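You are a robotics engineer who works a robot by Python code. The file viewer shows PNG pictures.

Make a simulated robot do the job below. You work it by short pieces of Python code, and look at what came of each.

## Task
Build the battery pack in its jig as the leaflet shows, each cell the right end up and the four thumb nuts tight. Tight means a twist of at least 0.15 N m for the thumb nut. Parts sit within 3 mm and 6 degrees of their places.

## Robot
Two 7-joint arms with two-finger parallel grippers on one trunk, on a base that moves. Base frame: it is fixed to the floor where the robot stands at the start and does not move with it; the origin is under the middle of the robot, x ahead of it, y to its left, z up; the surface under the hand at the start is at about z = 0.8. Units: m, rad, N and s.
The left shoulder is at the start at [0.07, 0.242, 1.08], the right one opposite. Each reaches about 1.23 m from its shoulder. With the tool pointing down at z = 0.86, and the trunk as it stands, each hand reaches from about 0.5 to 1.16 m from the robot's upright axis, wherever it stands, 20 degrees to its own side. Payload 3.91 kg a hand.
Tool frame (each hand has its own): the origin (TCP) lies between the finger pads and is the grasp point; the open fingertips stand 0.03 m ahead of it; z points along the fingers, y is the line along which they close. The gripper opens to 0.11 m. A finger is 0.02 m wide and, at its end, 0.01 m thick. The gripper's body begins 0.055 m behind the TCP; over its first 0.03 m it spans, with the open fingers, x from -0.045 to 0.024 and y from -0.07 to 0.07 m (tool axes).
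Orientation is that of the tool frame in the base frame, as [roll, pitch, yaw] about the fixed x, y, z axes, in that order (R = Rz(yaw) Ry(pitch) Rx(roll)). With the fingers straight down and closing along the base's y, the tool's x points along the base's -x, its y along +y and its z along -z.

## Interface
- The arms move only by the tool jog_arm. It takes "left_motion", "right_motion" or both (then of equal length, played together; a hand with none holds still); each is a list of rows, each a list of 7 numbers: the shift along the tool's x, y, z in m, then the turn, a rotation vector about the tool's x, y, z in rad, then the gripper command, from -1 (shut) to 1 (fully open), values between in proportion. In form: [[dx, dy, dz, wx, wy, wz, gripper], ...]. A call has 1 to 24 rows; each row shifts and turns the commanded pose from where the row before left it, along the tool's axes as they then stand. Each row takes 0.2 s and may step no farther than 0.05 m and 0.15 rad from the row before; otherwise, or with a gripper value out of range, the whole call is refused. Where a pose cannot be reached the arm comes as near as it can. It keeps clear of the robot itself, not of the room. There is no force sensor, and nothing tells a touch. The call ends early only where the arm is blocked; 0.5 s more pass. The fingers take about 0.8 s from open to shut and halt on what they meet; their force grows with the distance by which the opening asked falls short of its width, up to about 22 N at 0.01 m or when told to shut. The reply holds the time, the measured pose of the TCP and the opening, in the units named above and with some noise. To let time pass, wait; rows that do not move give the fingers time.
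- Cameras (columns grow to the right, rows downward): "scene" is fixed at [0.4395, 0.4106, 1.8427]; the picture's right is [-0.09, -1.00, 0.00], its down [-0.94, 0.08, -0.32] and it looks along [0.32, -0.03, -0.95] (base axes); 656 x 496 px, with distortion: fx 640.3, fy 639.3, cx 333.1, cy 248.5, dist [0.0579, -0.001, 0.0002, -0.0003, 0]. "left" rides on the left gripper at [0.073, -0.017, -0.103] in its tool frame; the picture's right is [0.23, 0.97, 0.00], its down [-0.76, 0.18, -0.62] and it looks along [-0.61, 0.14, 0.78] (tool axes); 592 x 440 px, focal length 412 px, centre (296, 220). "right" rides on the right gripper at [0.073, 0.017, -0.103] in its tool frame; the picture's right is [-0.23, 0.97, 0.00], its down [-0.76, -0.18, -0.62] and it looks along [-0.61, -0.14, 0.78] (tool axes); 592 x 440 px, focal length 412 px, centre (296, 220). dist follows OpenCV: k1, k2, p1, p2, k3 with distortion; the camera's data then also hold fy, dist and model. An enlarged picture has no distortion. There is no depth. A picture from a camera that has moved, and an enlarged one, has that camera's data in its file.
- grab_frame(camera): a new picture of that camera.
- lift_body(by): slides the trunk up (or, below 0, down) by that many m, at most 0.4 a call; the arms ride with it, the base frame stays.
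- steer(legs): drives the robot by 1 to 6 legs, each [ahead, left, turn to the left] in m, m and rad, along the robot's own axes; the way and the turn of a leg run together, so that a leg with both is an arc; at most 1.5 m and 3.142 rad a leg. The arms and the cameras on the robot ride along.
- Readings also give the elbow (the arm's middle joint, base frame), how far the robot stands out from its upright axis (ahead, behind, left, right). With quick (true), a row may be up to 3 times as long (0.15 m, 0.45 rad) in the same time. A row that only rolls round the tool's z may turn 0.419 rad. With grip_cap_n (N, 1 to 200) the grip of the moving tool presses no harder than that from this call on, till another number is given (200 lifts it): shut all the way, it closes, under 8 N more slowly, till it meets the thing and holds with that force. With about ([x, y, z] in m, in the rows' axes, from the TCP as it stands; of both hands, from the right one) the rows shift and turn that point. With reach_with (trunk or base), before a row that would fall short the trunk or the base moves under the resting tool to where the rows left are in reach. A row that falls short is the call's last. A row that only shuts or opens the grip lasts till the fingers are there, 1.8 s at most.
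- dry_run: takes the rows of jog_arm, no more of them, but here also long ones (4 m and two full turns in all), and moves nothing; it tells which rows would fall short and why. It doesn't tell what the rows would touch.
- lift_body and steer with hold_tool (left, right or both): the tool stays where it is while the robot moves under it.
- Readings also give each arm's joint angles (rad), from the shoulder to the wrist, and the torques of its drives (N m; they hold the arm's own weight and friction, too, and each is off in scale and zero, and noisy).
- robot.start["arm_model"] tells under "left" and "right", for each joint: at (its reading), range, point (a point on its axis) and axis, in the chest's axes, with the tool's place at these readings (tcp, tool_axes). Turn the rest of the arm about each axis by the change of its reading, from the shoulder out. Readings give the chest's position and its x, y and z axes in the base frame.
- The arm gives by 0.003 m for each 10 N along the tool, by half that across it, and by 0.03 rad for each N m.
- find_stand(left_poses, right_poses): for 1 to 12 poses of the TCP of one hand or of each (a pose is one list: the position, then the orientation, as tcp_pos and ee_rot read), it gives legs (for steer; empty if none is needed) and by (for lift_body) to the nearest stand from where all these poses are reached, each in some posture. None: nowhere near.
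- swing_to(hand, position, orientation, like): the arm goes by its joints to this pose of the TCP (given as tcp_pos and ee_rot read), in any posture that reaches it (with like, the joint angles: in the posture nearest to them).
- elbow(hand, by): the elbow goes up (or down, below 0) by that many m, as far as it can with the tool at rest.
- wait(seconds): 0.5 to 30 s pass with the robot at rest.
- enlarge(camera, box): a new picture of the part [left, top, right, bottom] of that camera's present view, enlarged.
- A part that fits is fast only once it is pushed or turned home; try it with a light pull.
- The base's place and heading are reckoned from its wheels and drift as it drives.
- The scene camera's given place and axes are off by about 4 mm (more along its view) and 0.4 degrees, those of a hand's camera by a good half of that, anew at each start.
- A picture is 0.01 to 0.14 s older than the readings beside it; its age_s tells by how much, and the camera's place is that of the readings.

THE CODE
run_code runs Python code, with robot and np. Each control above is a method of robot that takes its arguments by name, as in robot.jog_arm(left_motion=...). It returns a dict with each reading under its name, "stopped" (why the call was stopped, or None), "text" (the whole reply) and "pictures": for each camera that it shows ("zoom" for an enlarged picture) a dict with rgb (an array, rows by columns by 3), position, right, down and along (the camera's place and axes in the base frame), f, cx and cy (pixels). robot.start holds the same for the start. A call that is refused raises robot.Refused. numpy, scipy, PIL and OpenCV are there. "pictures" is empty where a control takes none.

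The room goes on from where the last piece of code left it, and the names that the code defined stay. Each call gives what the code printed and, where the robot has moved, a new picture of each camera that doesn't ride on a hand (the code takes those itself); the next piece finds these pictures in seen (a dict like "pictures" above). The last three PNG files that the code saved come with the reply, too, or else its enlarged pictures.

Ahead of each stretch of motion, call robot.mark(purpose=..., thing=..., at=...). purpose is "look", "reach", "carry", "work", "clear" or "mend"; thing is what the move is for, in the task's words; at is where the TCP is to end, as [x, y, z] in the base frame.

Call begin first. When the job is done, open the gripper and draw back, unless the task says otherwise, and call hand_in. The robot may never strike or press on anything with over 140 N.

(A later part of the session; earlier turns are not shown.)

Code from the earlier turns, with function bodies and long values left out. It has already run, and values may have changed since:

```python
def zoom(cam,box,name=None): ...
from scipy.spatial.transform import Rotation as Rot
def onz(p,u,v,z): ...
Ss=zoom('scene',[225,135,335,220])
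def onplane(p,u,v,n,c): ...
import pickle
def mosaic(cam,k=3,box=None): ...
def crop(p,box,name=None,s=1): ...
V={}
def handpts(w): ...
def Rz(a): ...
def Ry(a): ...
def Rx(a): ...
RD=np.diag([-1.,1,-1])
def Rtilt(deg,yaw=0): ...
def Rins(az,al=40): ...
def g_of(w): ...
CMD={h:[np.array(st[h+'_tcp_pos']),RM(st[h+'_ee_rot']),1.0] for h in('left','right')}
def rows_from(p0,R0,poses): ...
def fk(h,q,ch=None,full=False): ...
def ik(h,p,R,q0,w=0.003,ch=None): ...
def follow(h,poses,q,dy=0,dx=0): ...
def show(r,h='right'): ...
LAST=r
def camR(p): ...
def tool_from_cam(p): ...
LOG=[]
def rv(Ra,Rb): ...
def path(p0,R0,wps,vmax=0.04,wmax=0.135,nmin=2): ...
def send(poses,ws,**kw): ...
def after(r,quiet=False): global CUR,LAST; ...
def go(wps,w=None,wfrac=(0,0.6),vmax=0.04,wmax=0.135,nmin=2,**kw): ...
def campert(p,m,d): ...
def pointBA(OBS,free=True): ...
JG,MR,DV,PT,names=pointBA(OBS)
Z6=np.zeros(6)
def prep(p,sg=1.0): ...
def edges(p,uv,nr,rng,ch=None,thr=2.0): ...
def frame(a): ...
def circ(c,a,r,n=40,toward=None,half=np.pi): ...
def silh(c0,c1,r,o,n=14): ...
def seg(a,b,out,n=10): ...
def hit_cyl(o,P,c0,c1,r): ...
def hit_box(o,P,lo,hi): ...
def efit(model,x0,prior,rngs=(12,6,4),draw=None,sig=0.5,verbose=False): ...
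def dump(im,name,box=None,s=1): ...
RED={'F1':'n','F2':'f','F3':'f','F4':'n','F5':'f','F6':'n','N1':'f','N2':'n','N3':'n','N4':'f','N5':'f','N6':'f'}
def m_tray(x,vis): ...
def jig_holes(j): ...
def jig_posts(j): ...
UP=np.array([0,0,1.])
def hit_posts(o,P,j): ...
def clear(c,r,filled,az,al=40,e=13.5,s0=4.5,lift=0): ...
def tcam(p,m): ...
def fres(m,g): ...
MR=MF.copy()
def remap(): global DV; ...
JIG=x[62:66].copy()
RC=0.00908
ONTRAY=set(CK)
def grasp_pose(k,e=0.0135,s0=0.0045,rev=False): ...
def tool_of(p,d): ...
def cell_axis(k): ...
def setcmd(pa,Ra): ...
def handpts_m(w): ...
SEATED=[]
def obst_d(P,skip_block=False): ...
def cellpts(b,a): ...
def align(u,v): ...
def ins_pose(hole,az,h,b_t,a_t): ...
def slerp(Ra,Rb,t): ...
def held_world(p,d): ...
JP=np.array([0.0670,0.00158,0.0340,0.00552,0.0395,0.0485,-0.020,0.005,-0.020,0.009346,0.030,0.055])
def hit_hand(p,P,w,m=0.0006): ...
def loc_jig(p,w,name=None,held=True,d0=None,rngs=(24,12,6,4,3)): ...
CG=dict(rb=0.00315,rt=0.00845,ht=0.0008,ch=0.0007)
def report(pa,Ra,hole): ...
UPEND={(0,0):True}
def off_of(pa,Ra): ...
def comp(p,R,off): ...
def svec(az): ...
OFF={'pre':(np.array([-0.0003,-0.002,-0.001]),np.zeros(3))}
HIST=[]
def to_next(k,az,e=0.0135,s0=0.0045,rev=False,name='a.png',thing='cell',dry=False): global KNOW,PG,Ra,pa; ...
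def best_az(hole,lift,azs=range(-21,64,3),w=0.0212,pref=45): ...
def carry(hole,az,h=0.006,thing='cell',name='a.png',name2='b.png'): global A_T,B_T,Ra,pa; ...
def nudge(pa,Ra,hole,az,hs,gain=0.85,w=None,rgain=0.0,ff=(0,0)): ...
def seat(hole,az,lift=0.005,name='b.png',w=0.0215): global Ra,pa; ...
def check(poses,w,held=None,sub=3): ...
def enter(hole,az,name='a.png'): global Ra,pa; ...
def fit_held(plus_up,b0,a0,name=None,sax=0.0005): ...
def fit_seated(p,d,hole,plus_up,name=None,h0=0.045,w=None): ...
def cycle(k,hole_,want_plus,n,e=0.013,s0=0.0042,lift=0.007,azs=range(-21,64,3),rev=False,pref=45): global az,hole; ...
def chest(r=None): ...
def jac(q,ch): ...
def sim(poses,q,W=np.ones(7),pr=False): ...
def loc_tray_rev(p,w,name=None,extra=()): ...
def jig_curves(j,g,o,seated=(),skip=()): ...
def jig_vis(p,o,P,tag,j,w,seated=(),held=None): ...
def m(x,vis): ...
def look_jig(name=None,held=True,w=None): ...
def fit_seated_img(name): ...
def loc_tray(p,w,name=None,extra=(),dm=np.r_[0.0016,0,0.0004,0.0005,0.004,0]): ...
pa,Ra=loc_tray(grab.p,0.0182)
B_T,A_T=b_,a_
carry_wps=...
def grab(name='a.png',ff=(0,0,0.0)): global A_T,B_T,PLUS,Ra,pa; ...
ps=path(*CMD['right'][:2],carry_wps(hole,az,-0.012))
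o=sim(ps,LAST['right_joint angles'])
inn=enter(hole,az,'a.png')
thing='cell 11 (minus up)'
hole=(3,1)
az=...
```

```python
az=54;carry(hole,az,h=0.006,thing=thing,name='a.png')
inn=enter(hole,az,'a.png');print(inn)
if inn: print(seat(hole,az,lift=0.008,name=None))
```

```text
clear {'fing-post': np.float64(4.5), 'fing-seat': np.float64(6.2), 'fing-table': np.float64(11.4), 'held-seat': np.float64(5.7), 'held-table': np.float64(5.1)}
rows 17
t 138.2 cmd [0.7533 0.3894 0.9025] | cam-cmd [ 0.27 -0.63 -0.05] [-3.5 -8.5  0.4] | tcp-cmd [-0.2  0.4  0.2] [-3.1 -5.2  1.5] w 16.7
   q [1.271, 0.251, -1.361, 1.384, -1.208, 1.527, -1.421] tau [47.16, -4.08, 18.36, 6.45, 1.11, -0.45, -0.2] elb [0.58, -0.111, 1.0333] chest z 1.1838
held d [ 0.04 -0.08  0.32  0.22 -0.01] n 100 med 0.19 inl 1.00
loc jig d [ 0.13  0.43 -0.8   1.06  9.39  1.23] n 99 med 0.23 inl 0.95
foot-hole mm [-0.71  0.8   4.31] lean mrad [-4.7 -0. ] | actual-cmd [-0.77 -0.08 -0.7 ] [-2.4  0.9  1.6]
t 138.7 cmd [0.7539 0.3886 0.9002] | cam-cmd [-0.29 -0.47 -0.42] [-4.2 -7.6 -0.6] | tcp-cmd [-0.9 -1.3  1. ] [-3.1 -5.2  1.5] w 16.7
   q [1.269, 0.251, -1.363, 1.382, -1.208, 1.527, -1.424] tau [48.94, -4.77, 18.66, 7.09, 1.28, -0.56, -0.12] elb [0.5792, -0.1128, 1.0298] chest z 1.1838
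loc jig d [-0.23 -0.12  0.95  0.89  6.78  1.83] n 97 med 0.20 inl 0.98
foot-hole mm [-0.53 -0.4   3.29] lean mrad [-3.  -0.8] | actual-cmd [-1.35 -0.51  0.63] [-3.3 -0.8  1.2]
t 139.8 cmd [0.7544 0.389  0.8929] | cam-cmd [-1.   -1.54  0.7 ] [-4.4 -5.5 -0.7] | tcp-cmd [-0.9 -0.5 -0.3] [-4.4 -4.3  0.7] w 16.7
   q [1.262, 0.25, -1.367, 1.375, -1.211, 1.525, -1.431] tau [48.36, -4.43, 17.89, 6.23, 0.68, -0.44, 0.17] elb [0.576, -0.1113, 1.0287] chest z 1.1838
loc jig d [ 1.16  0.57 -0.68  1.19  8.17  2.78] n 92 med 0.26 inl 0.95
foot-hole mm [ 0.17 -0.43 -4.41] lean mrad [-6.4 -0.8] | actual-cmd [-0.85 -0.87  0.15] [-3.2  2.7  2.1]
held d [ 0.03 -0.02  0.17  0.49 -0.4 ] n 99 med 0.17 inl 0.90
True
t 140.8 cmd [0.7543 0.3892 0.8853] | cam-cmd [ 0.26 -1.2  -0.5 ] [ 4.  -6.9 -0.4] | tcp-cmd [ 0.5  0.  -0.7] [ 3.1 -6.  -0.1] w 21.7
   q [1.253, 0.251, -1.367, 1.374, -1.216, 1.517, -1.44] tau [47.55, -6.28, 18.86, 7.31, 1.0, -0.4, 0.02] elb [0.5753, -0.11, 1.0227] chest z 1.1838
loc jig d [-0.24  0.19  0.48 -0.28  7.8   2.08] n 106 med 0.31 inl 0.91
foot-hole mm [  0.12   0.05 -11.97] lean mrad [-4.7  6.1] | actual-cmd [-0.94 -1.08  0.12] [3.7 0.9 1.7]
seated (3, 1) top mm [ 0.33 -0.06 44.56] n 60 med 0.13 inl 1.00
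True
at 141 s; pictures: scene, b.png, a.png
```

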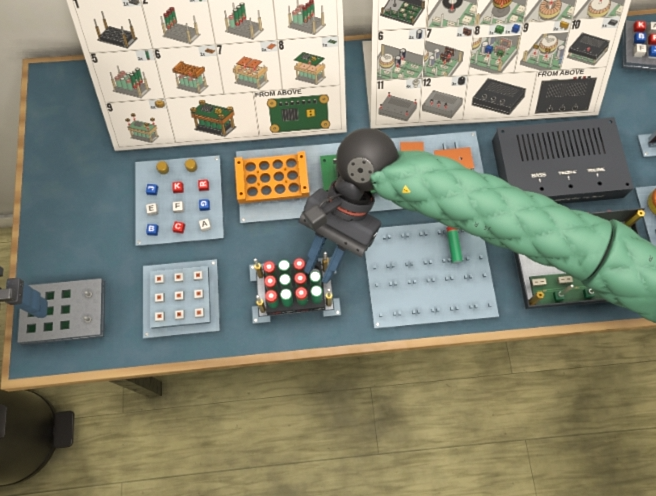

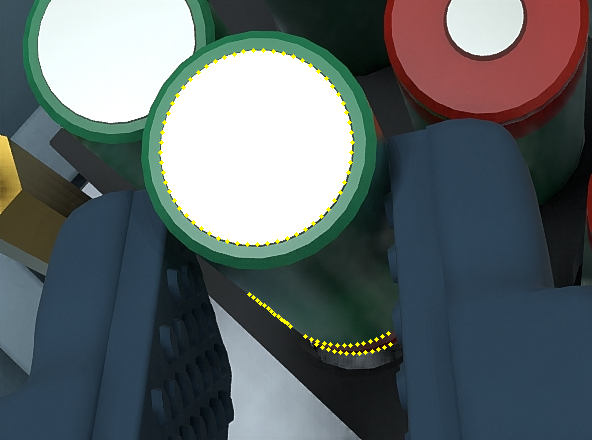

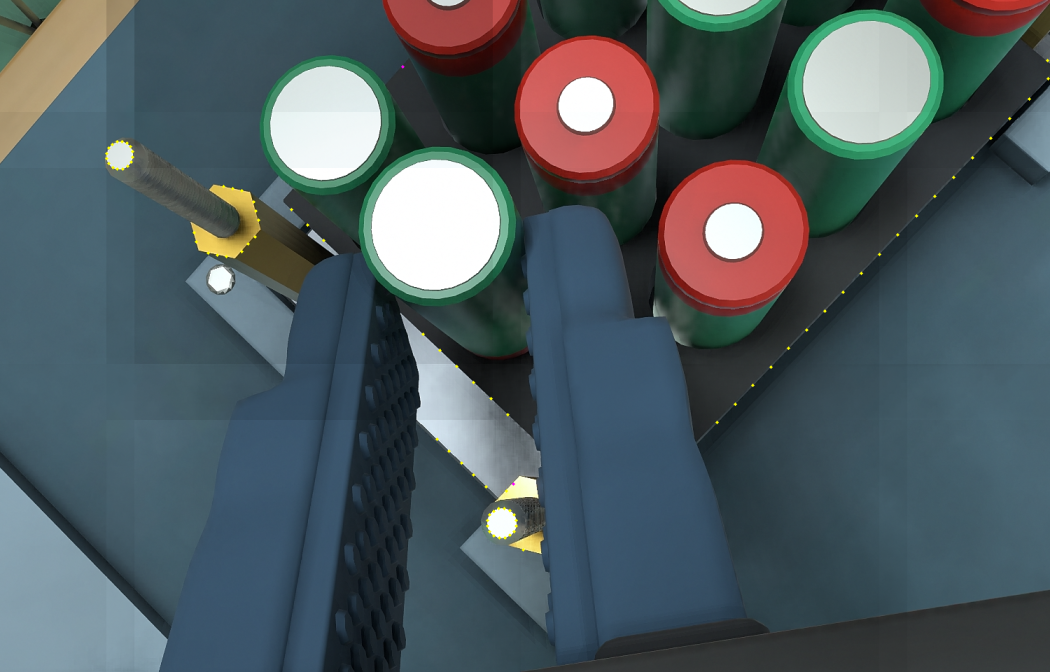

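```python
OFF['hov']=(np.array([-0.0007,-0.0008,0.0003]),np.array([-0.001,-0.001,0.0]))
thing='cell 12 (minus up)'
to_next('F5',az,e=0.0116,s0=0.0032,thing=thing,name=None)
grab(name='a.png',ff=(0.0001,0.0002,0.0006));assert not PLUS
hole=(3,2)
def table(hole,lifts,azs):
    for l in lifts:
        o=[]
        for a_z in azs:
            p,R=ins_pose(hole,a_z,-0.020+l,B_T,A_T);c=obst_d(handpts_m(0.0168)[0]@R.T+p);f=obst_d(handpts_m(0.0215)[0]@R.T+p);o.append('%d: %.1f/%.1f'%(a_z,c['post']*1000,min(f['seat'],9)*1000 if True else 0))
        print(l,'  '.join(o))
sv=list(SEATED);SEATED[:]=[(3,1),(2,2),(2,1)];table(hole,(0.011,0.013,0.0145,0.016),range(20,38,2));SEATED[:]=sv
```

```text
clear {'fing-post': np.float64(6.2), 'fing-seat': np.float64(1.2), 'fing-tray': np.float64(14.8)}
rows 16
t 145.2 cmd [0.7387 0.1607 0.8636] | cam-cmd [ 2.31 -0.74 -0.61] [ 5.  -6.8 -0.9] | tcp-cmd [ 1.  -0.7 -1.2] [ 4.  -5.1 -0.1] w 21.7
   q [1.429, 0.679, -1.812, 2.117, -2.751, 1.347, -1.463] tau [36.56, -1.52, 17.15, 5.49, -0.57, -0.47, -0.02] elb [0.5052, -0.3261, 1.1081] chest z 1.1794
loc tray d [ 0.33 -0.62  1.51  0.34  4.81 -0.69] n 56 med 0.37 inl 0.95
offset [ 2.58 -1.45  0.29] [ 5.4 -2.  -1.6] vs plan [2.15 0.14 0.74]
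t 146.7 cmd [0.7485 0.1605 0.8382] | cam-cmd [ 1.98 -0.8  -0.25] [ 2.8 -5.6 -6. ] | tcp-cmd [0.3 0.1 0.6] [ 2.7 -3.7 -6.4] w 16.9
   q [1.401, 0.665, -1.822, 2.075, -2.78, 1.328, -1.452] tau [37.03, -0.47, 16.24, 6.27, -0.66, -0.19, -0.16] elb [0.5077, -0.3197, 1.096] chest z 1.1795
loc tray d [ 0.35 -0.25  0.91  0.45  4.45 -0.19] n 38 med 0.29 inl 0.89
vs plan [-0.4   0.17 -0.8 ] [-0.5  0.3 -5.1]
B_T [-27.3412  -0.1     68.2533] [-0.643  -0.001   0.7659] plus up False w 0.0169
0.011 20: 3.7/-2.5  22: 3.1/-2.5  24: 2.7/-1.9  26: 2.2/-1.2  28: 1.8/-1.2  30: 1.2/-1.2  32: 0.7/-0.6  34: 0.3/0.2  36: -0.3/0.9
0.013 20: 4.5/-1.8  22: 4.1/-1.1  24: 3.6/-0.5  26: 3.1/-0.5  28: 2.4/-0.5  30: 1.7/0.2  32: 1.1/0.8  34: 0.4/0.8  36: -0.3/1.2
0.0145 20: 5.2/-0.3  22: 4.5/-0.3  24: 3.8/-0.3  26: 3.1/0.3  28: 2.4/1.0  30: 1.7/1.0  32: 1.1/1.4  34: 0.4/2.0  36: -0.3/2.4
0.016 20: 5.2/-0.1  22: 4.5/0.4  24: 3.8/1.1  26: 3.1/1.3  28: 2.4/1.6  30: 1.7/2.2  32: 1.1/2.7  34: 0.4/3.0  36: -0.3/3.5
at 147 s; pictures: scene, a.png
```

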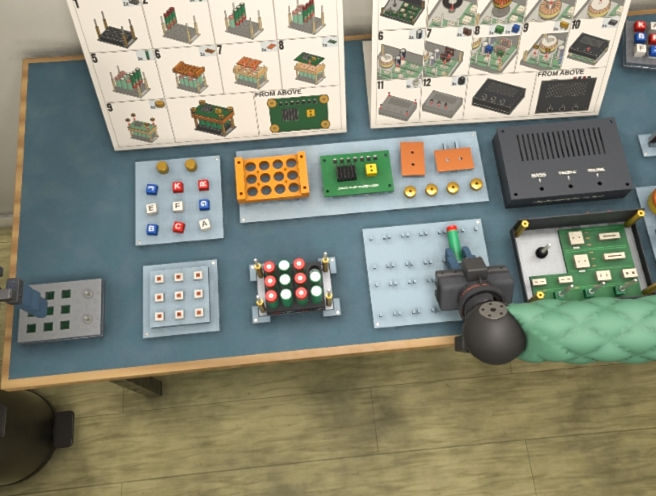

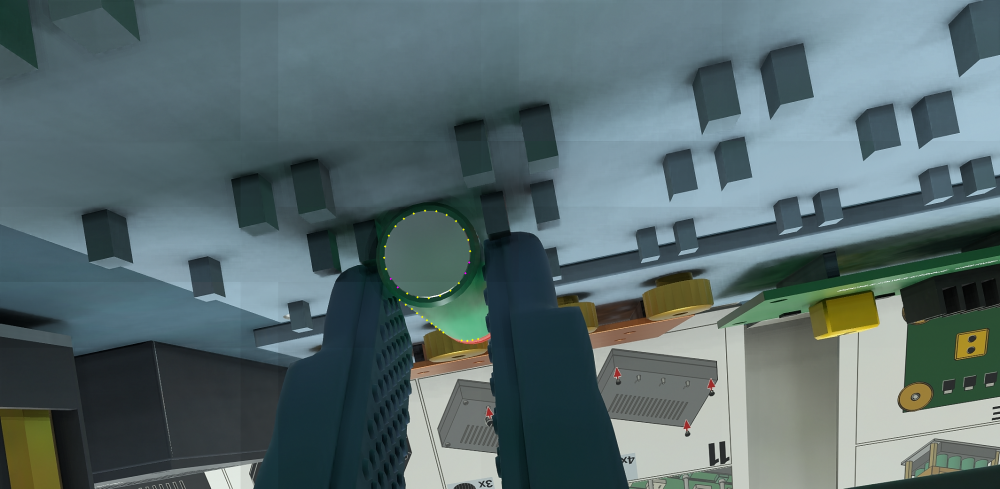

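```python
az=27;carry(hole,az,h=0.019,thing=thing,name='a.png');sv=list(SEATED);SEATED[:]=[(3,1),(2,2),(2,1)];table(hole,(0.014,0.015,0.016),range(24,32,1));SEATED[:]=sv
```

```text
clear {'fing-post': np.float64(3.8), 'fing-table': np.float64(10.3), 'held-post': np.float64(5.1), 'held-seat': np.float64(5.9), 'held-table': np.float64(5.4)}
rows 18
t 150.9 cmd [0.7684 0.3831 0.9179] | cam-cmd [-0.38 -2.22 -0.79] [-2.1 -3.9  0.6] | tcp-cmd [ 1.7 -1.6 -0.5] [-1.1 -3.9  1. ] w 16.9
   q [1.222, 0.339, -1.272, 1.525, -1.354, 1.3, -0.972] tau [47.71, -1.48, 19.24, 8.86, 0.84, -0.89, 0.03] elb [0.5607, -0.1609, 1.0059] chest z 1.1764
held d [-0.02 -0.05 -0.05  0.09  0.27] n 94 med 0.15 inl 1.00
loc jig d [ 3.91 -0.82 -2.01 14.1  27.63  0.72] n 70 med 0.23 inl 0.91
foot-hole mm [-0.79  0.61 17.1 ] lean mrad [-21.1  16.7] | actual-cmd [ 0.06 -1.28 -2.2 ] [12.  23.7  1.4]
0.014 24: 3.8/-0.4  25: 3.4/-0.0  26: 3.1/0.3  27: 2.7/0.5  28: 2.4/0.5  29: 2.1/0.6  30: 1.7/0.6  31: 1.4/0.8
0.015 24: 3.8/0.3  25: 3.4/0.3  26: 3.1/0.4  27: 2.7/0.8  28: 2.4/1.1  29: 2.1/1.4  30: 1.7/1.6  31: 1.4/1.7
0.016 24: 3.8/1.1  25: 3.4/1.3  26: 3.1/1.3  27: 2.7/1.4  28: 2.4/1.7  29: 2.1/1.9  30: 1.7/2.2  31: 1.4/2.5
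at 151 s; pictures: scene, b.png, a.png
```

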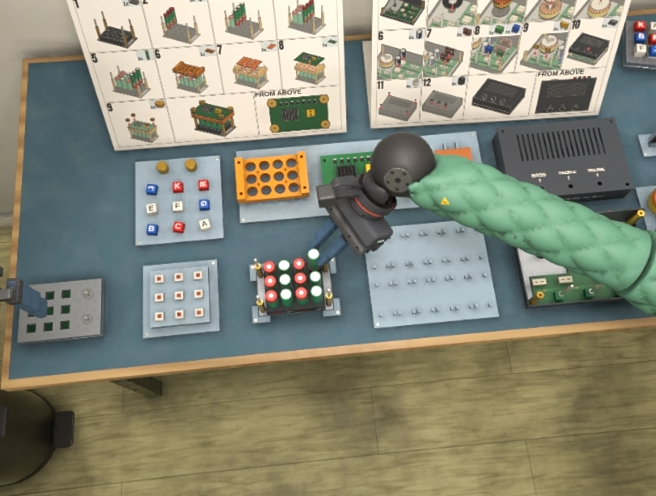

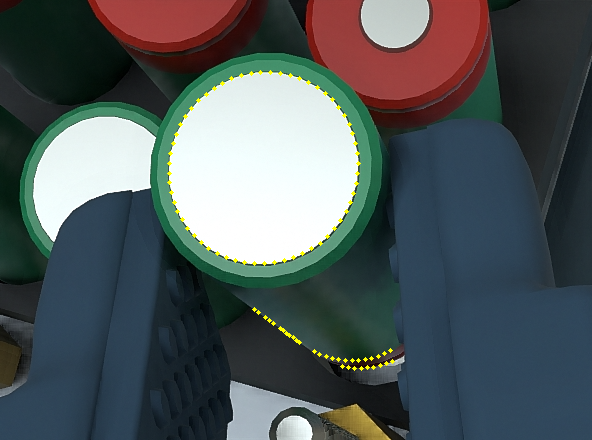

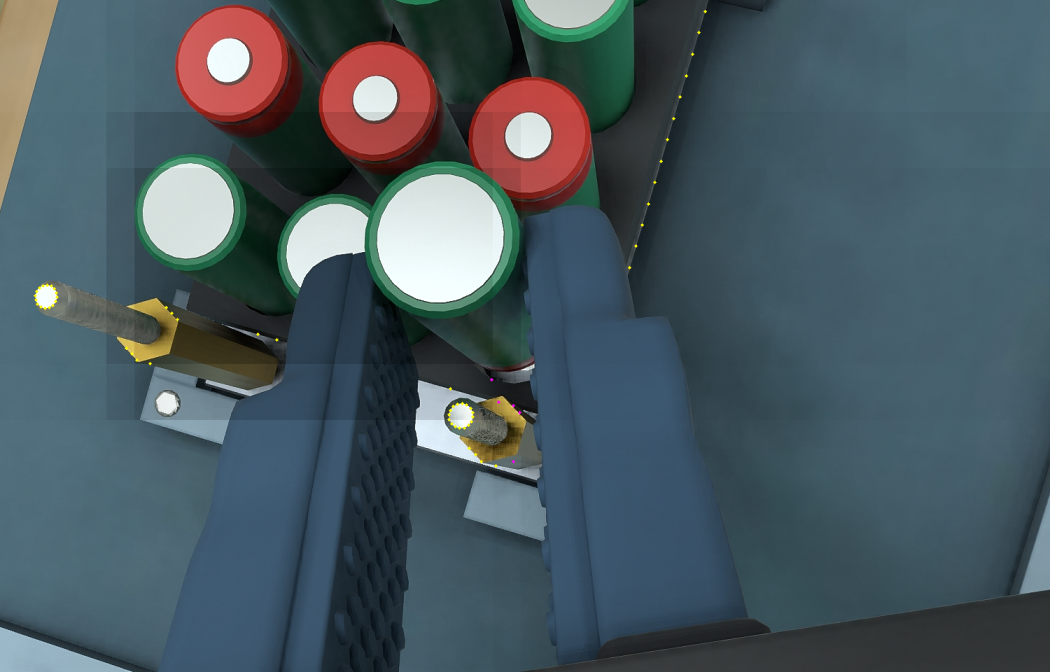

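```python
def top_curves(o,p,w,vis,hw=None,keys=None):
    out=[];H=jig_holes(JIG)
    for k in (SEATED if keys is None else keys):
        t=H[k]+(0.045 if UPEND[k] else 0.0446)*UP;cu=circ(t,UP,CG['rb'] if UPEND[k] else CG['rd'],6);v=None
        if vis:
            v=~hit_hand(p,cu[0],w,0.0007)
            if hw is not None: v&=~hit_cyl(o,cu[0],hw[0],hw[1],RC+0.001)
        out.append((cu,[-1,-1,-1],v))
    return out
def loc_jig(p,w,name=None,held=True,d0=None):
    R=tool_of(p,Z6)[1];dm=np.r_[0,0.0002,0.0003,0.003*R[:,1]+np.array([0,0.002,0.0005])]
    def mk(stage):
        def m(d,vis):
            q=campert(p,MR,d);o=q['position'];out=[];hw=held_world(p,d) if held and vis else None
            for cu,tag in jig_curves(JIG,JP,o,SEATED):
                if stage==0 and tag[0]!='tip': continue
                out.append((p,q,cu,[-1,-1,-1] if tag[0]=='tip' else None,jig_vis(p,o,cu[0],tag,JIG,w,SEATED,hw) if vis else None))
            if stage==0: out+=[(p,q,cu,ch,v) for cu,ch,v in top_curves(o,p,w,vis,hw)]
            return out
        return m
    d,inf=efit(mk(0),dm,lambda d:(d-dm)/np.r_[[0.001]*3,[0.0005]*3],rngs=(30,16,8),sig=1.5)
    d,inf=efit(mk(1),d,lambda d:(d-dm)/np.r_[[0.0015]*3,[0.001]*3],rngs=(6,4,3))
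    print('loc jig d',np.round(d*1000,2),'n',inf['n'],'med %.2f inl %.2f'%(inf['med'],inf['inl']))
    if name: dump(inf['ims'][0],name,[400,200,1900,1200],0.7)
    loc_jig.im=inf['ims'][0];loc_jig.d=d
    return tool_of(p,d)
pa,Ra=loc_jig(look_jig.p,0.0169,'a.png');report(pa,Ra,hole);
```

```text
loc jig d [ 0.75  0.74  0.86  2.65  3.15 -0.32] n 87 med 0.07 inl 0.97
foot-hole mm [ 0.85 -0.03 18.92] lean mrad [3.4 5.2] | actual-cmd [-0.03 -1.13  0.13] [ 0.6 -0.8  0.3]
at 151 s; pictures: a.png
```

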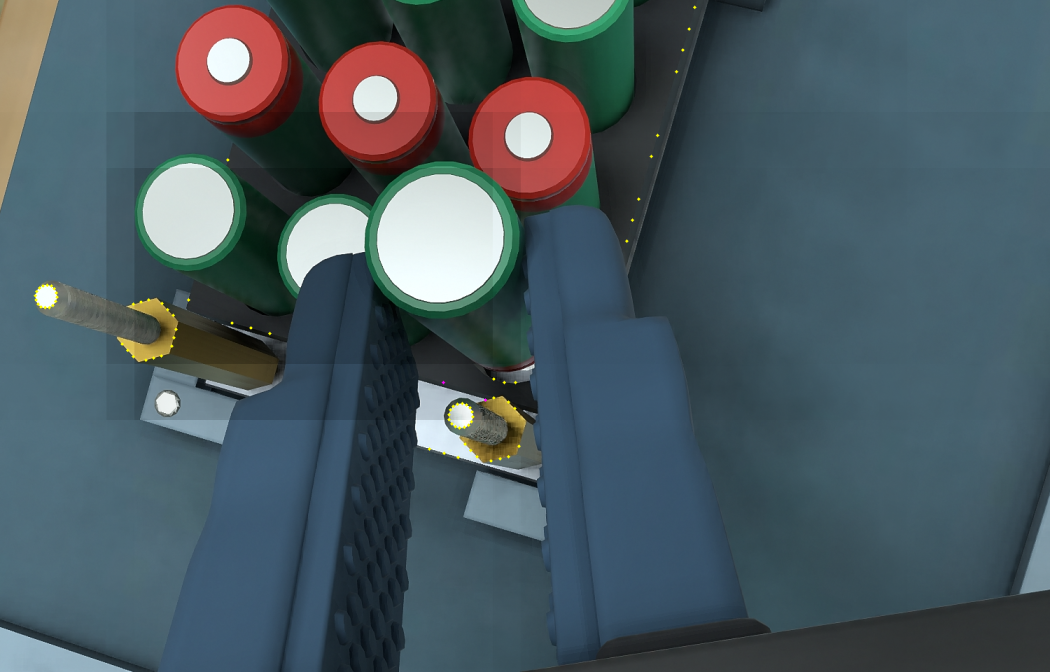

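```python
r=nudge(pa,Ra,hole,az,[0.015,0.007,0.0035],gain=0.5)
pa,Ra=look_jig('a.png');report(pa,Ra,hole)
inn=enter(hole,az,'a.png');print(inn)
```

```text
t 152.1 cmd [0.768  0.3831 0.9025] | cam-cmd [ 1.01 -0.21  0.02] [-2.  -4.5  0.2] | tcp-cmd [-0.  -0.7  0.8] [-0.6 -2.7 -1.3] w 16.9
   q [1.208, 0.337, -1.279, 1.518, -1.363, 1.29, -0.984] tau [46.75, -3.48, 18.41, 8.22, 1.03, -0.63, -0.04] elb [0.5578, -0.157, 1.0022] chest z 1.1764
loc jig d [-0.18 -0.36  0.53  3.01  3.79  0.33] n 87 med 0.08 inl 0.97
foot-hole mm [0.8  0.95 3.99] lean mrad [3.3 5.7] | actual-cmd [ 0.35 -0.2   0.62] [ 1.  -0.7  0.5]
t 153.2 cmd [0.7673 0.3823 0.9005] | cam-cmd [-0.55 -1.14  0.41] [-2.  -4.6 -0.7] | tcp-cmd [0.4 0.6 0.8] [-1.6 -5.   0.4] w 16.9
   q [1.206, 0.339, -1.279, 1.522, -1.365, 1.288, -0.984] tau [46.71, -3.41, 17.14, 8.48, 0.93, -0.91, 0.04] elb [0.5572, -0.1618, 0.9986] chest z 1.1764
loc jig d [1.51 0.24 0.17 2.65 3.97 1.2 ] n 80 med 0.06 inl 1.00
foot-hole mm [ 0.18 -0.32  2.03] lean mrad [3.2 5.3] | actual-cmd [ 0.46 -0.59  0.65] [ 0.7 -0.6  0.5]
t 154.1 cmd [0.7671 0.3825 0.8945] | cam-cmd [ 1.38 -0.62  1.77] [-0.6 -2.8 -0.8] | tcp-cmd [ 0.3 -1.1 -0.2] [-0.9 -2.1  0.3] w 16.9
   q [1.199, 0.339, -1.283, 1.518, -1.368, 1.285, -0.991] tau [46.4, -3.82, 19.81, 8.02, 0.99, -0.95, -0.27] elb [0.5582, -0.1594, 0.9966] chest z 1.1764
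loc jig d [-1.11 -0.35 -0.11  1.4   2.37  1.04] n 82 med 0.09 inl 1.00
foot-hole mm [-0.47 -0.26 -2.94] lean mrad [3.1 5.5] | actual-cmd [-0.03 -0.82  1.71] [ 0.8 -0.5  0.3]
held d [-0.    0.   -0.01 -0.01  0.15] n 82 med 0.15 inl 1.00
True
at 154 s; pictures: scene, a.png
```

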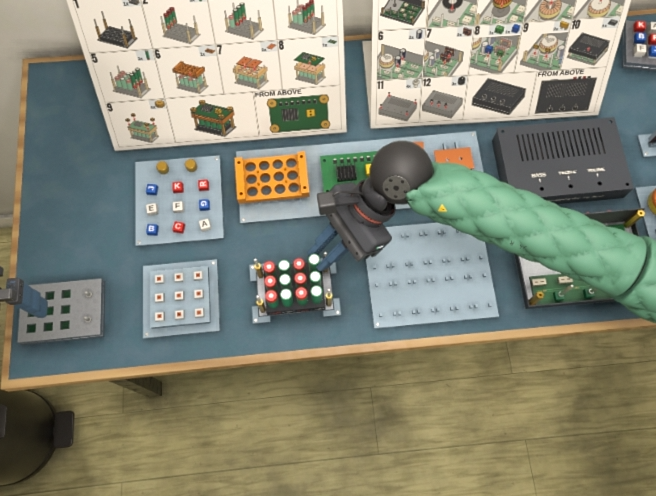

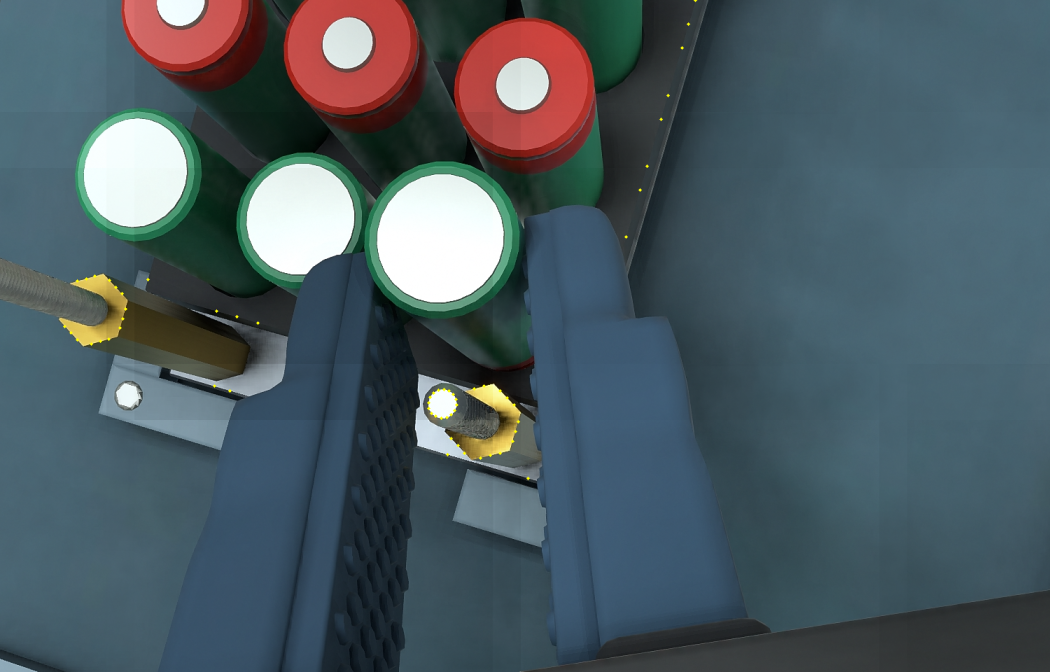

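```python
r=nudge(pa,Ra,hole,az,[-0.0048,-0.0048,-0.0048],gain=0.5,w=[0,0,0.021])
SEATED.append(hole);UPEND[hole]=False
pa,Ra=look_jig('a.png',held=False);report(pa,Ra,hole);fit_seated(look_jig.p,loc_jig.d,hole,False,'b.png',0.0448)
pickle.dump(dict(JIG=JIG,MR=MR,PT=PT,LOG=LOG,HIST=HIST),open('state.pkl','wb'))
```

```text
t 155.0 cmd [0.7674 0.3827 0.8926] | cam-cmd [ 0.8  -1.81  0.54] [-4.  -1.8  0.7] | tcp-cmd [-0.1 -0.1  0.3] [-3.9 -2.7 -0.1] w 20.9
   q [1.199, 0.339, -1.283, 1.517, -1.368, 1.285, -0.991] tau [48.48, -2.95, 18.08, 6.32, 0.85, -0.66, 0.02] elb [0.5585, -0.157, 0.9947] chest z 1.1764
loc jig d [-0.83  0.54  0.14  3.46  2.34 -0.38] n 85 med 0.07 inl 1.00
foot-hole mm [-0.59 -0.23 -5.79] lean mrad [2.  4.2] | actual-cmd [-0.32 -0.83  0.73] [-0.5  0.6  0.3]
seated (3, 2) top mm [-0.34 -0.22 44.65] n 60 med 0.13 inl 1.00
at 155 s; pictures: scene, a.png, b.png
```

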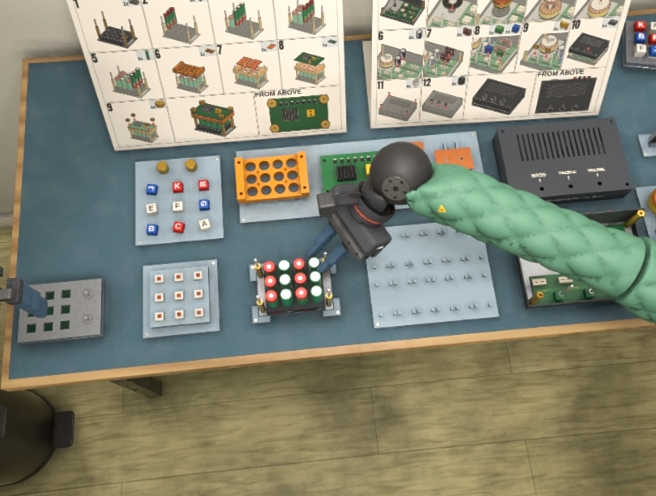

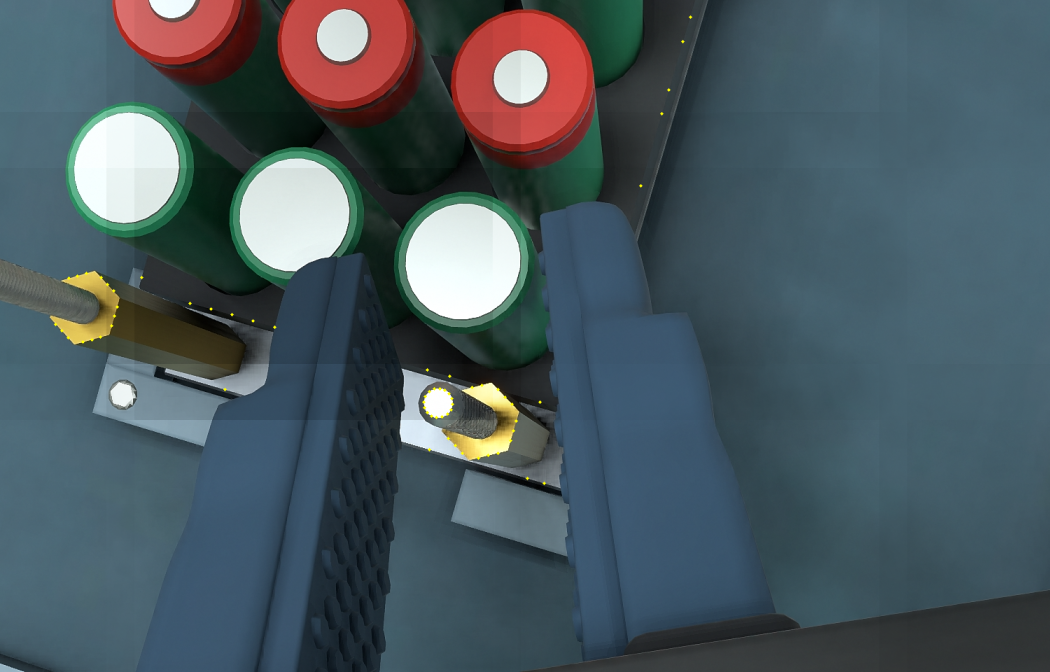

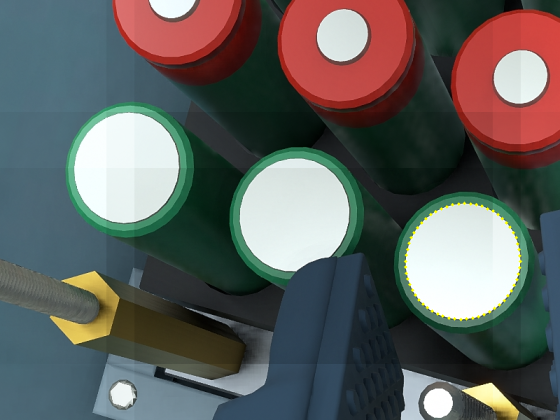

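```python
qS=campert(Ss,Z6,DV['S']);qR2=campert(V['R2'],MR,DV['R2'])
zt=0.836
for n,uv in dict(FLo=(60,134),FLi=(105,130),FRi=(429,99),FRo=(474,95),NLo=(77,379),NLi=(124,375),NRi=(455,342),NRo=(501,338)).items(): print(n,onz(qS,*uv,zt)*1000)
c=onz(qS,501,338,zt);print('bar bottom',onplane(qS,500,364,[1,0,0],c[0])*1000,'plate top',onplane(qS,455,354,[1,0,0],c[0])*1000)
qF=campert(zoom('scene',[200,110,360,230]),Z6,DV['S'])
S1=campert(V['S0'],Z6,DV['S']);crop(V['S0'],[0,0,1300,260],'a.png')
crop(V['P3'],[1750,560,2368,1000] if False else [1700,300,2368,800],'b.png',1.5);crop(V['R2'],[1780,740,2368,1100],'c.png',2)
```

```text
FLo [974.9401 527.2861 836.    ]
FLi [975.1341 513.844  836.    ]
FRi [977.2736 416.6379 836.    ]
FRo [977.4695 403.0894 836.    ]
NLo [894.7441 525.3121 836.    ]
NLi [894.8474 511.6013 836.    ]
NRi [897.1196 414.5736 836.    ]
NRo [897.2493 401.0466 836.    ]
bar bottom [897.2493 401.8867 817.4397] plate top [897.2493 414.9225 827.1934]
at 155 s; pictures: a.png, b.png, c.png
```

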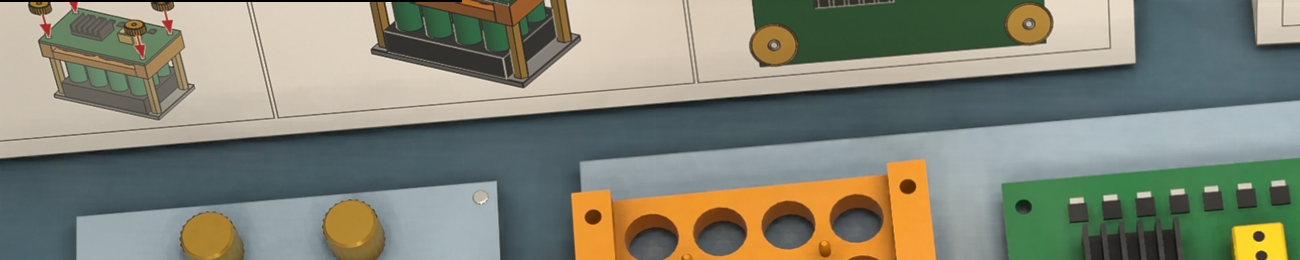

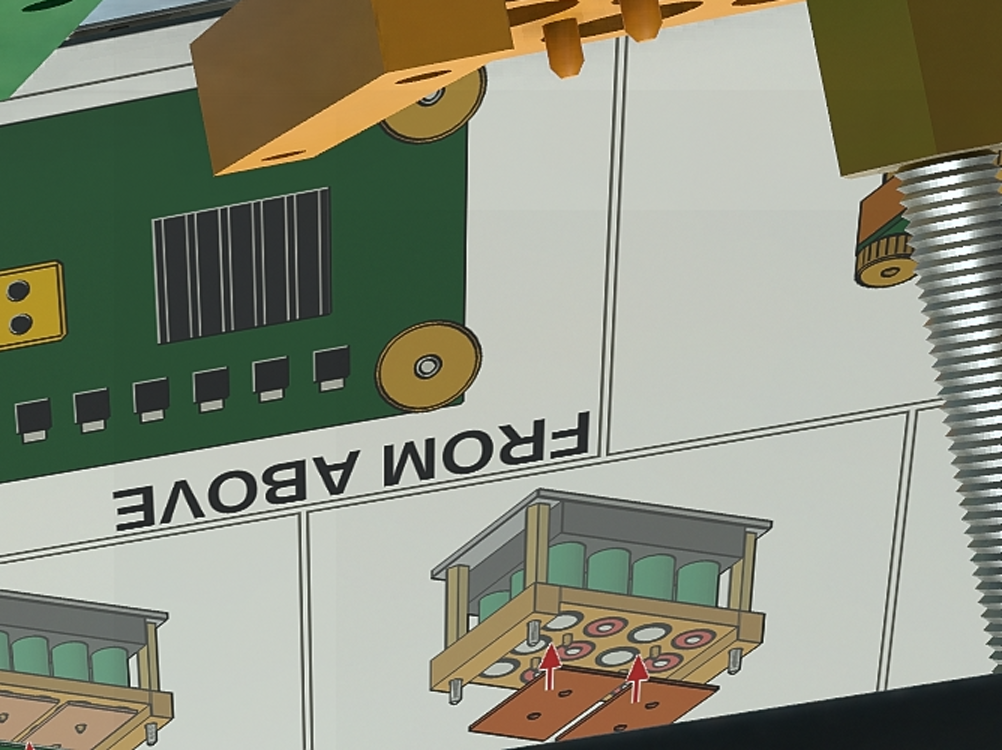

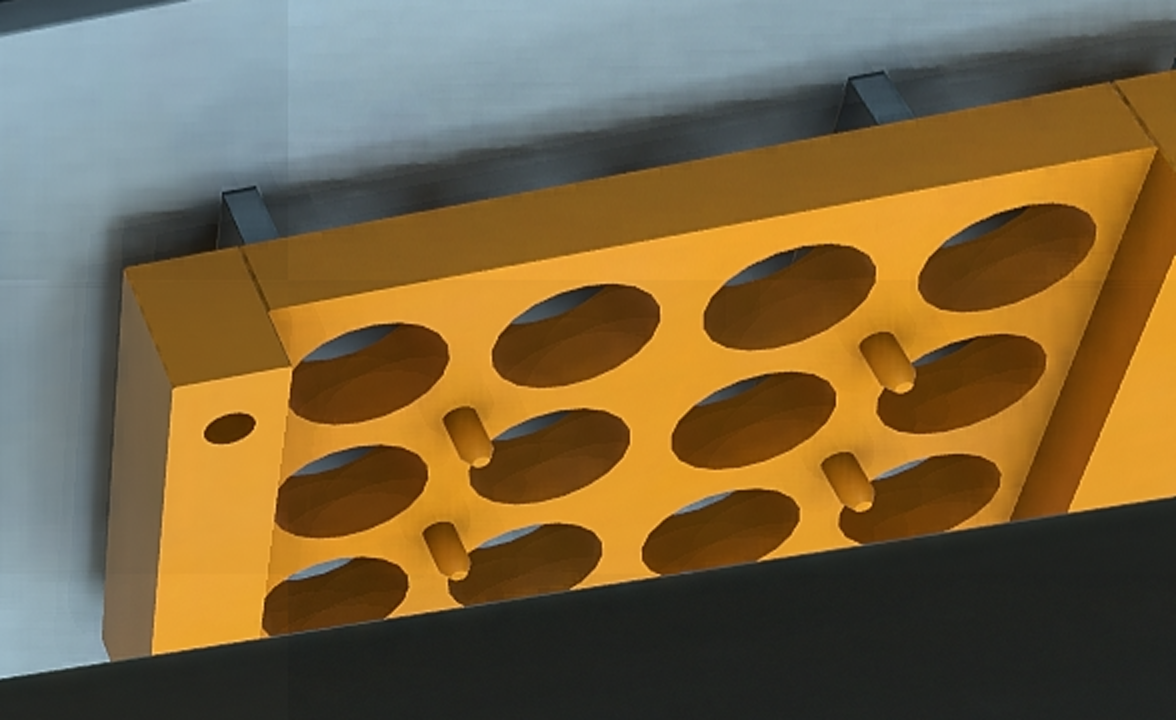

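```python
print('leaflet foot',onz(S1,700,102,0.801),onz(S1,1135,63,0.801))
SG=np.array([0.010,0.0195,0.0094,0.0027,0.0485,0.040,0.062]) # plate thickness, bar height, cell hole r, post hole r, bar inner v, half u, half v
def spacer_curves(c,R,g,o):
    """c: centre of the underside"""
    W=lambda u,v,h:c+R@np.array([u,v,h]);n=R[:,2];out=[];ol=R.T@(o-c)
    for i in range(4):
        for r in range(3): out.append((circ(W((r-1)*0.024,(1.5-i)*0.024,g[0]),n,g[2],20),None))
    for b in(1,-1):
        for a in(1,-1):
            out.append((circ(W(a*0.03,b*0.055,g[1]),n,g[3],16),None))
            out.append((seg(W(a*g[5],b*(g[4]+0.001),g[1]),W(a*g[5],b*(g[6]-0.001),g[1]),R@[a,0,0],4),None))
        out.append((seg(W(-0.038,b*g[6],g[1]),W(0.038,b*g[6],g[1]),R@[0,b,0],14),None))
        if ol[1]*b>g[6]+0.005: out.append((seg(W(-0.038,b*g[6],0),W(0.038,b*g[6],0),R@[0,0,-1],14),None))
        out.append((seg(W(b*g[5],-0.045,g[0]),W(b*g[5],0.045,g[0]),R@[b,0,0],14),None))
        if ol[0]*b>g[5]+0.01: out.append((seg(W(b*g[5],-0.06,0),W(b*g[5],0.06,0),R@[0,0,-1],14),None))
    return out
def spacer_self(o,P,c,R,g):
    ol=R.T@(o-c);Q=(P-c)@R+[0,0,0.0]
    return ~((hit_box(ol,Q,[-g[5],g[4]-0.0005,0.0005],[g[5],g[6],g[1]+0.0005])|hit_box(ol,Q,[-g[5],-g[6],0.0005],[g[5],-g[4]+0.0005,g[1]+0.0005]))&(Q[:,2]<g[1]-0.001)&(Q[:,2]>0.001))
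def m(x,vis):
    out=[];c=x[:3];R=Rz(x[3])
    for p,q,w in[(V['R2'],qR2,0.0232),(Ss,campert(Ss,Z6,DV['S']+np.r_[x[11:13],0,0,0,0]),None)]:
        for cu,ch in spacer_curves(c,R,x[4:11],q['position']):
            v=None
            if vis:
                v=spacer_self(q['position'],cu[0],c,R,x[4:11])
                if w: v&=~hit_hand(p,cu[0],w)
            out.append((p,q,cu,ch,v))
    return out
x0=np.r_[0.9362,0.4638,0.8165,0.0235,SG,0,0];x,inf=efit(m,x0,lambda x:(x-x0)/np.r_[0.003,0.003,0.003,0.01,[0.002]*7,0.001,0.001],rngs=(10,6,4,3));print(x*1000,inf['n'],inf['med'],inf['inl'])
dump(inf['ims'][0],'a.png',[1780,740,2368,1100],1.7);SPC=x[:4].copy();SG=x[4:11].copy()
def Rdown(yaw,tilt=0): return Rz(yaw)@Ry(-np.radians(tilt))@RD
Rs=Rdown(-np.pi/2+SPC[3]);pgs=SPC[:3]+Rz(SPC[3])@np.array([0,0.025,0.0295])
p0,R0=CMD['right'][:2]
wps=[(p0+0.03*UP+0.004*svec(az),R0),(np.r_[p0[:2]+0.012*svec(az)[:2],0.945],R0),(np.r_[pgs[:2],0.93]+[-0.02,-0.005,0],slerp(R0,Rs,0.9)),(pgs+0.04*UP,Rs)]
ps=path(p0,R0,wps);o=sim(ps+[(pgs,Rs)],LAST['right_joint angles']);print(len(ps),o[-2],o[-1])
print(robot.dry_run(right_motion=rows_from(p0,R0,[(p,R,0.6) for p,R in ps+[(pgs,Rs)]]))['text'])
```

```text
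leaflet foot [1.0262 0.4832 0.801 ] [1.0289 0.3232 0.801 ]
[935.6469 463.3105 817.6736  22.5669  10.3329  18.8826   9.4372   2.8638  48.5002  40.1192  62.0596  -0.2273  -1.1658] 555 0.09741068274648154 1.0
10 (array([ 1.4706, -0.1644, -1.5789,  0.7464, -1.644 ,  1.5035, -0.6828]), array([0.5935, 0.1139, 1.1241]), array([0.928 , 0.4845, 1.0878])) (array([ 1.4315, -0.1758, -1.5964,  0.7174, -1.6604,  1.4664, -0.6967]), array([0.5895, 0.1199, 1.1032]), array([0.928 , 0.4845, 1.0478]))
every row is in reach
at 155 s; pictures: scene, a.png
```

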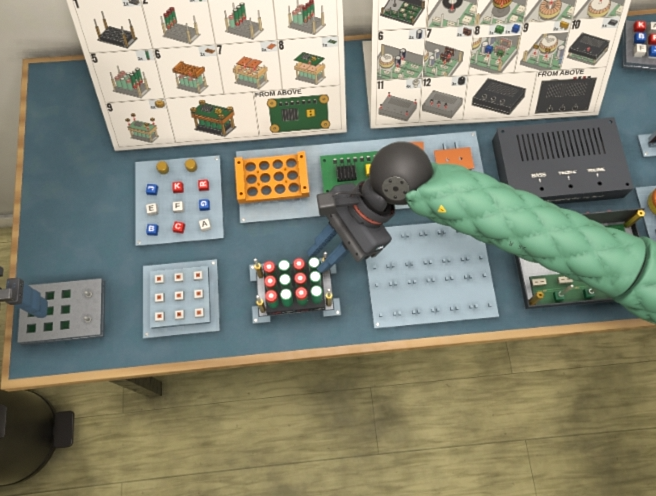

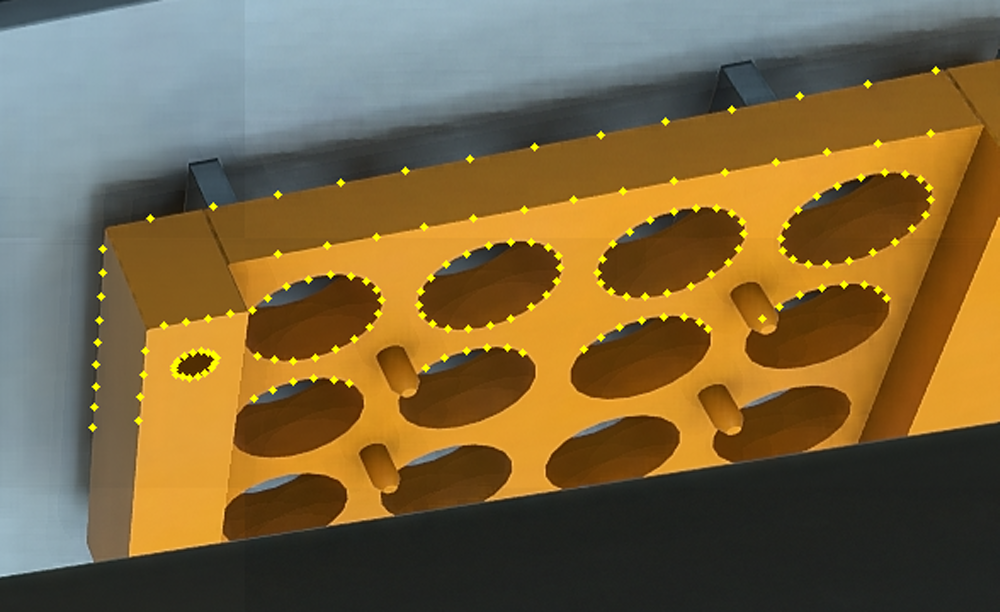

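```python
OFF['td']=(np.array([-0.0003,-0.001,0.0005]),np.zeros(3))
pgs=SPC[:3]+Rz(SPC[3])@np.array([0,0.025,0.0308])
wps=[(p0+0.03*UP+0.004*svec(az),R0),(np.r_[p0[:2]+0.012*svec(az)[:2],0.95],R0),(np.r_[pgs[:2],0.93]+[-0.02,-0.005,0],slerp(R0,Rs,0.9)),comp(pgs+0.022*UP,Rs,OFF['td'])]
ps=path(p0,R0,wps);n=len(ps);ws=[0.021 if i<4 else 0.094 for i in range(n)]
check(ps[:4],0.021)
sv=CMD['right'][:2];CMD['right'][:2]=ps[3];check(ps[4:],0.094);CMD['right'][:2]=sv
robot.mark(purpose='reach',thing='orange spacer',at=[float(v) for v in pgs])
r=send(ps,ws)
V['SP1']=mosaic('right',4,[0,0,592,300]);crop(V['SP1'],[0,0,3000,3000],'a.png',0.5)
```

```text
clear {'fing-post': np.float64(5.5), 'fing-seat': np.float64(0.9)}
clear {}
t 157.7 cmd [0.9354 0.4893 0.87  ] | cam-cmd [ 0.08 -1.6   0.89] [ 3.3  0.4 -2. ] | tcp-cmd [-0.8 -1.   1.8] [ 4.  -0.5 -1.4] w 93.9
   q [1.456, -0.157, -1.585, 0.756, -1.655, 1.478, -0.675] tau [51.58, -4.91, 13.45, 3.66, 0.44, -0.43, -0.04] elb [0.5953, 0.1115, 1.1149] chest z 1.1757
at 158 s; pictures: scene, a.png
```

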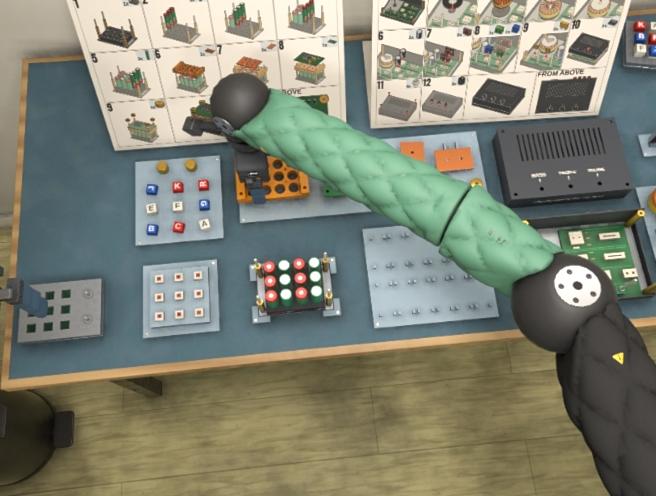

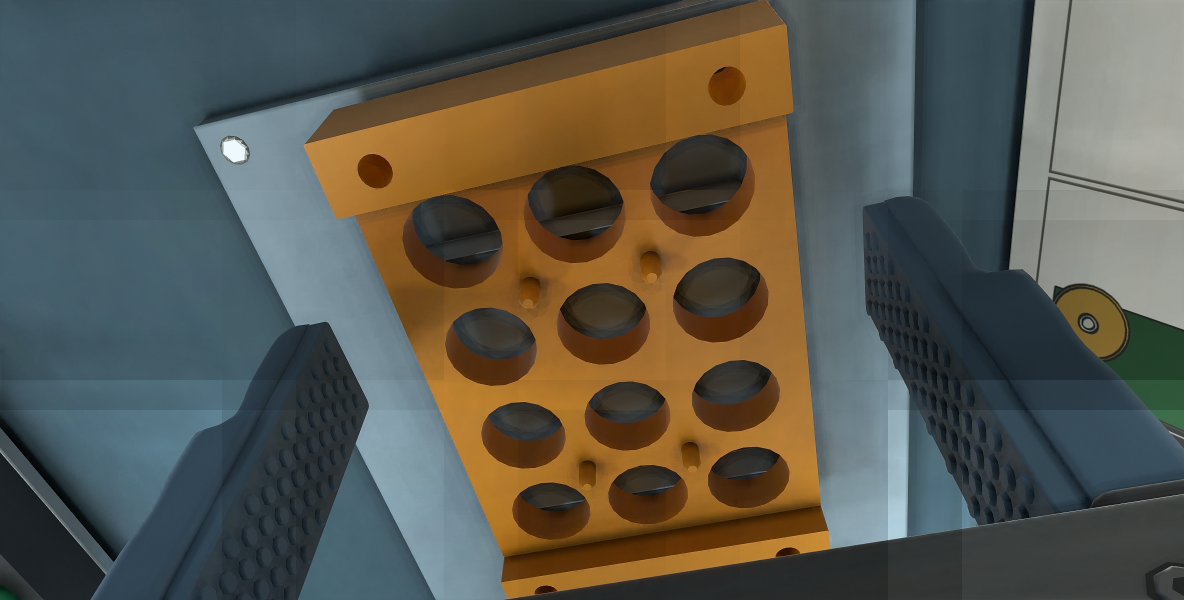

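```python
def fit_part(p,w,curves,selfvis,c0,R0,g0=None,gs=None,name=None,sp=0.002,sr=0.004,rngs=(30,14,6,4,3),box=None,s=0.5):
    """pose of a part in the tool frame"""
    q=tcam(p,MR);o=q['position'];pos,Rt=tool_of(p,Z6);g0=np.array(g0,float);ng=len(g0) if gs is not None else 0
    def un(x): return c0+x[:3],Rot.from_rotvec(x[3:6]).as_matrix()@R0,(g0+x[6:] if ng else g0)
    def m(x,vis):
        c,R,g=un(x);out=[]
        for cu,ch in curves(c,R,g,o):
            v=(selfvis(o,cu[0],c,R,g)&~hit_hand(p,cu[0]@Rt.T+pos,w)) if vis else None
            out.append((p,q,cu,ch,v))
        return out
    sg=np.r_[[sp]*3,[sr]*3,gs if ng else []]
    x,inf=efit(m,np.zeros(6+ng),lambda x:x/sg,rngs=rngs);print('part d',np.round(x[:6]*1000,2),'n',inf['n'],'med %.2f inl %.2f'%(inf['med'],inf['inl']))
    if ng: print(' geom',np.round((g0+x[6:])*1000,2))
    if name: dump(inf['ims'][0],name,box,s)
    fit_part.im=inf['ims'][0]
    return un(x)
def dmean(p): return np.r_[0,0.0002,0.0003,0.003*tool_of(p,Z6)[1][:,1]+np.array([0,0.002,0.0005])]
p=V['SP1'];pa,Ra=tool_of(p,dmean(p))
cS,RS,SG=fit_part(p,0.0939,spacer_curves,spacer_self,Ra.T@(SPC[:3]-pa),Ra.T@Rz(SPC[3]),SG,[0.0005]*7,'a.png')
print(cS*1000,RS)
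def tool_from_part(cw,Rw,c,R):
    Rt=Rw@R.T;return cw-Rt@c,Rt
pa,Ra=tool_from_part(SPC[:3],Rz(SPC[3]),cS,RS);print('offset',off_of(pa,Ra))
```

```text
part d [ 1.99 -0.73  0.75  0.04  0.74 -1.01] n 330 med 0.05 inl 1.00
 geom [10.4  19.    9.47  2.96 48.5  40.   62.  ]
[-23.2456  -0.771   53.9013] [[ 0.0025  1.      0.0056]
 [ 1.     -0.0025 -0.0023]
 [-0.0023  0.0056 -1.    ]]
offset (array([ 0.0007, -0.003 ,  0.0017]), array([ 0.0055,  0.0024, -0.0025]))
at 158 s; pictures: a.png
```

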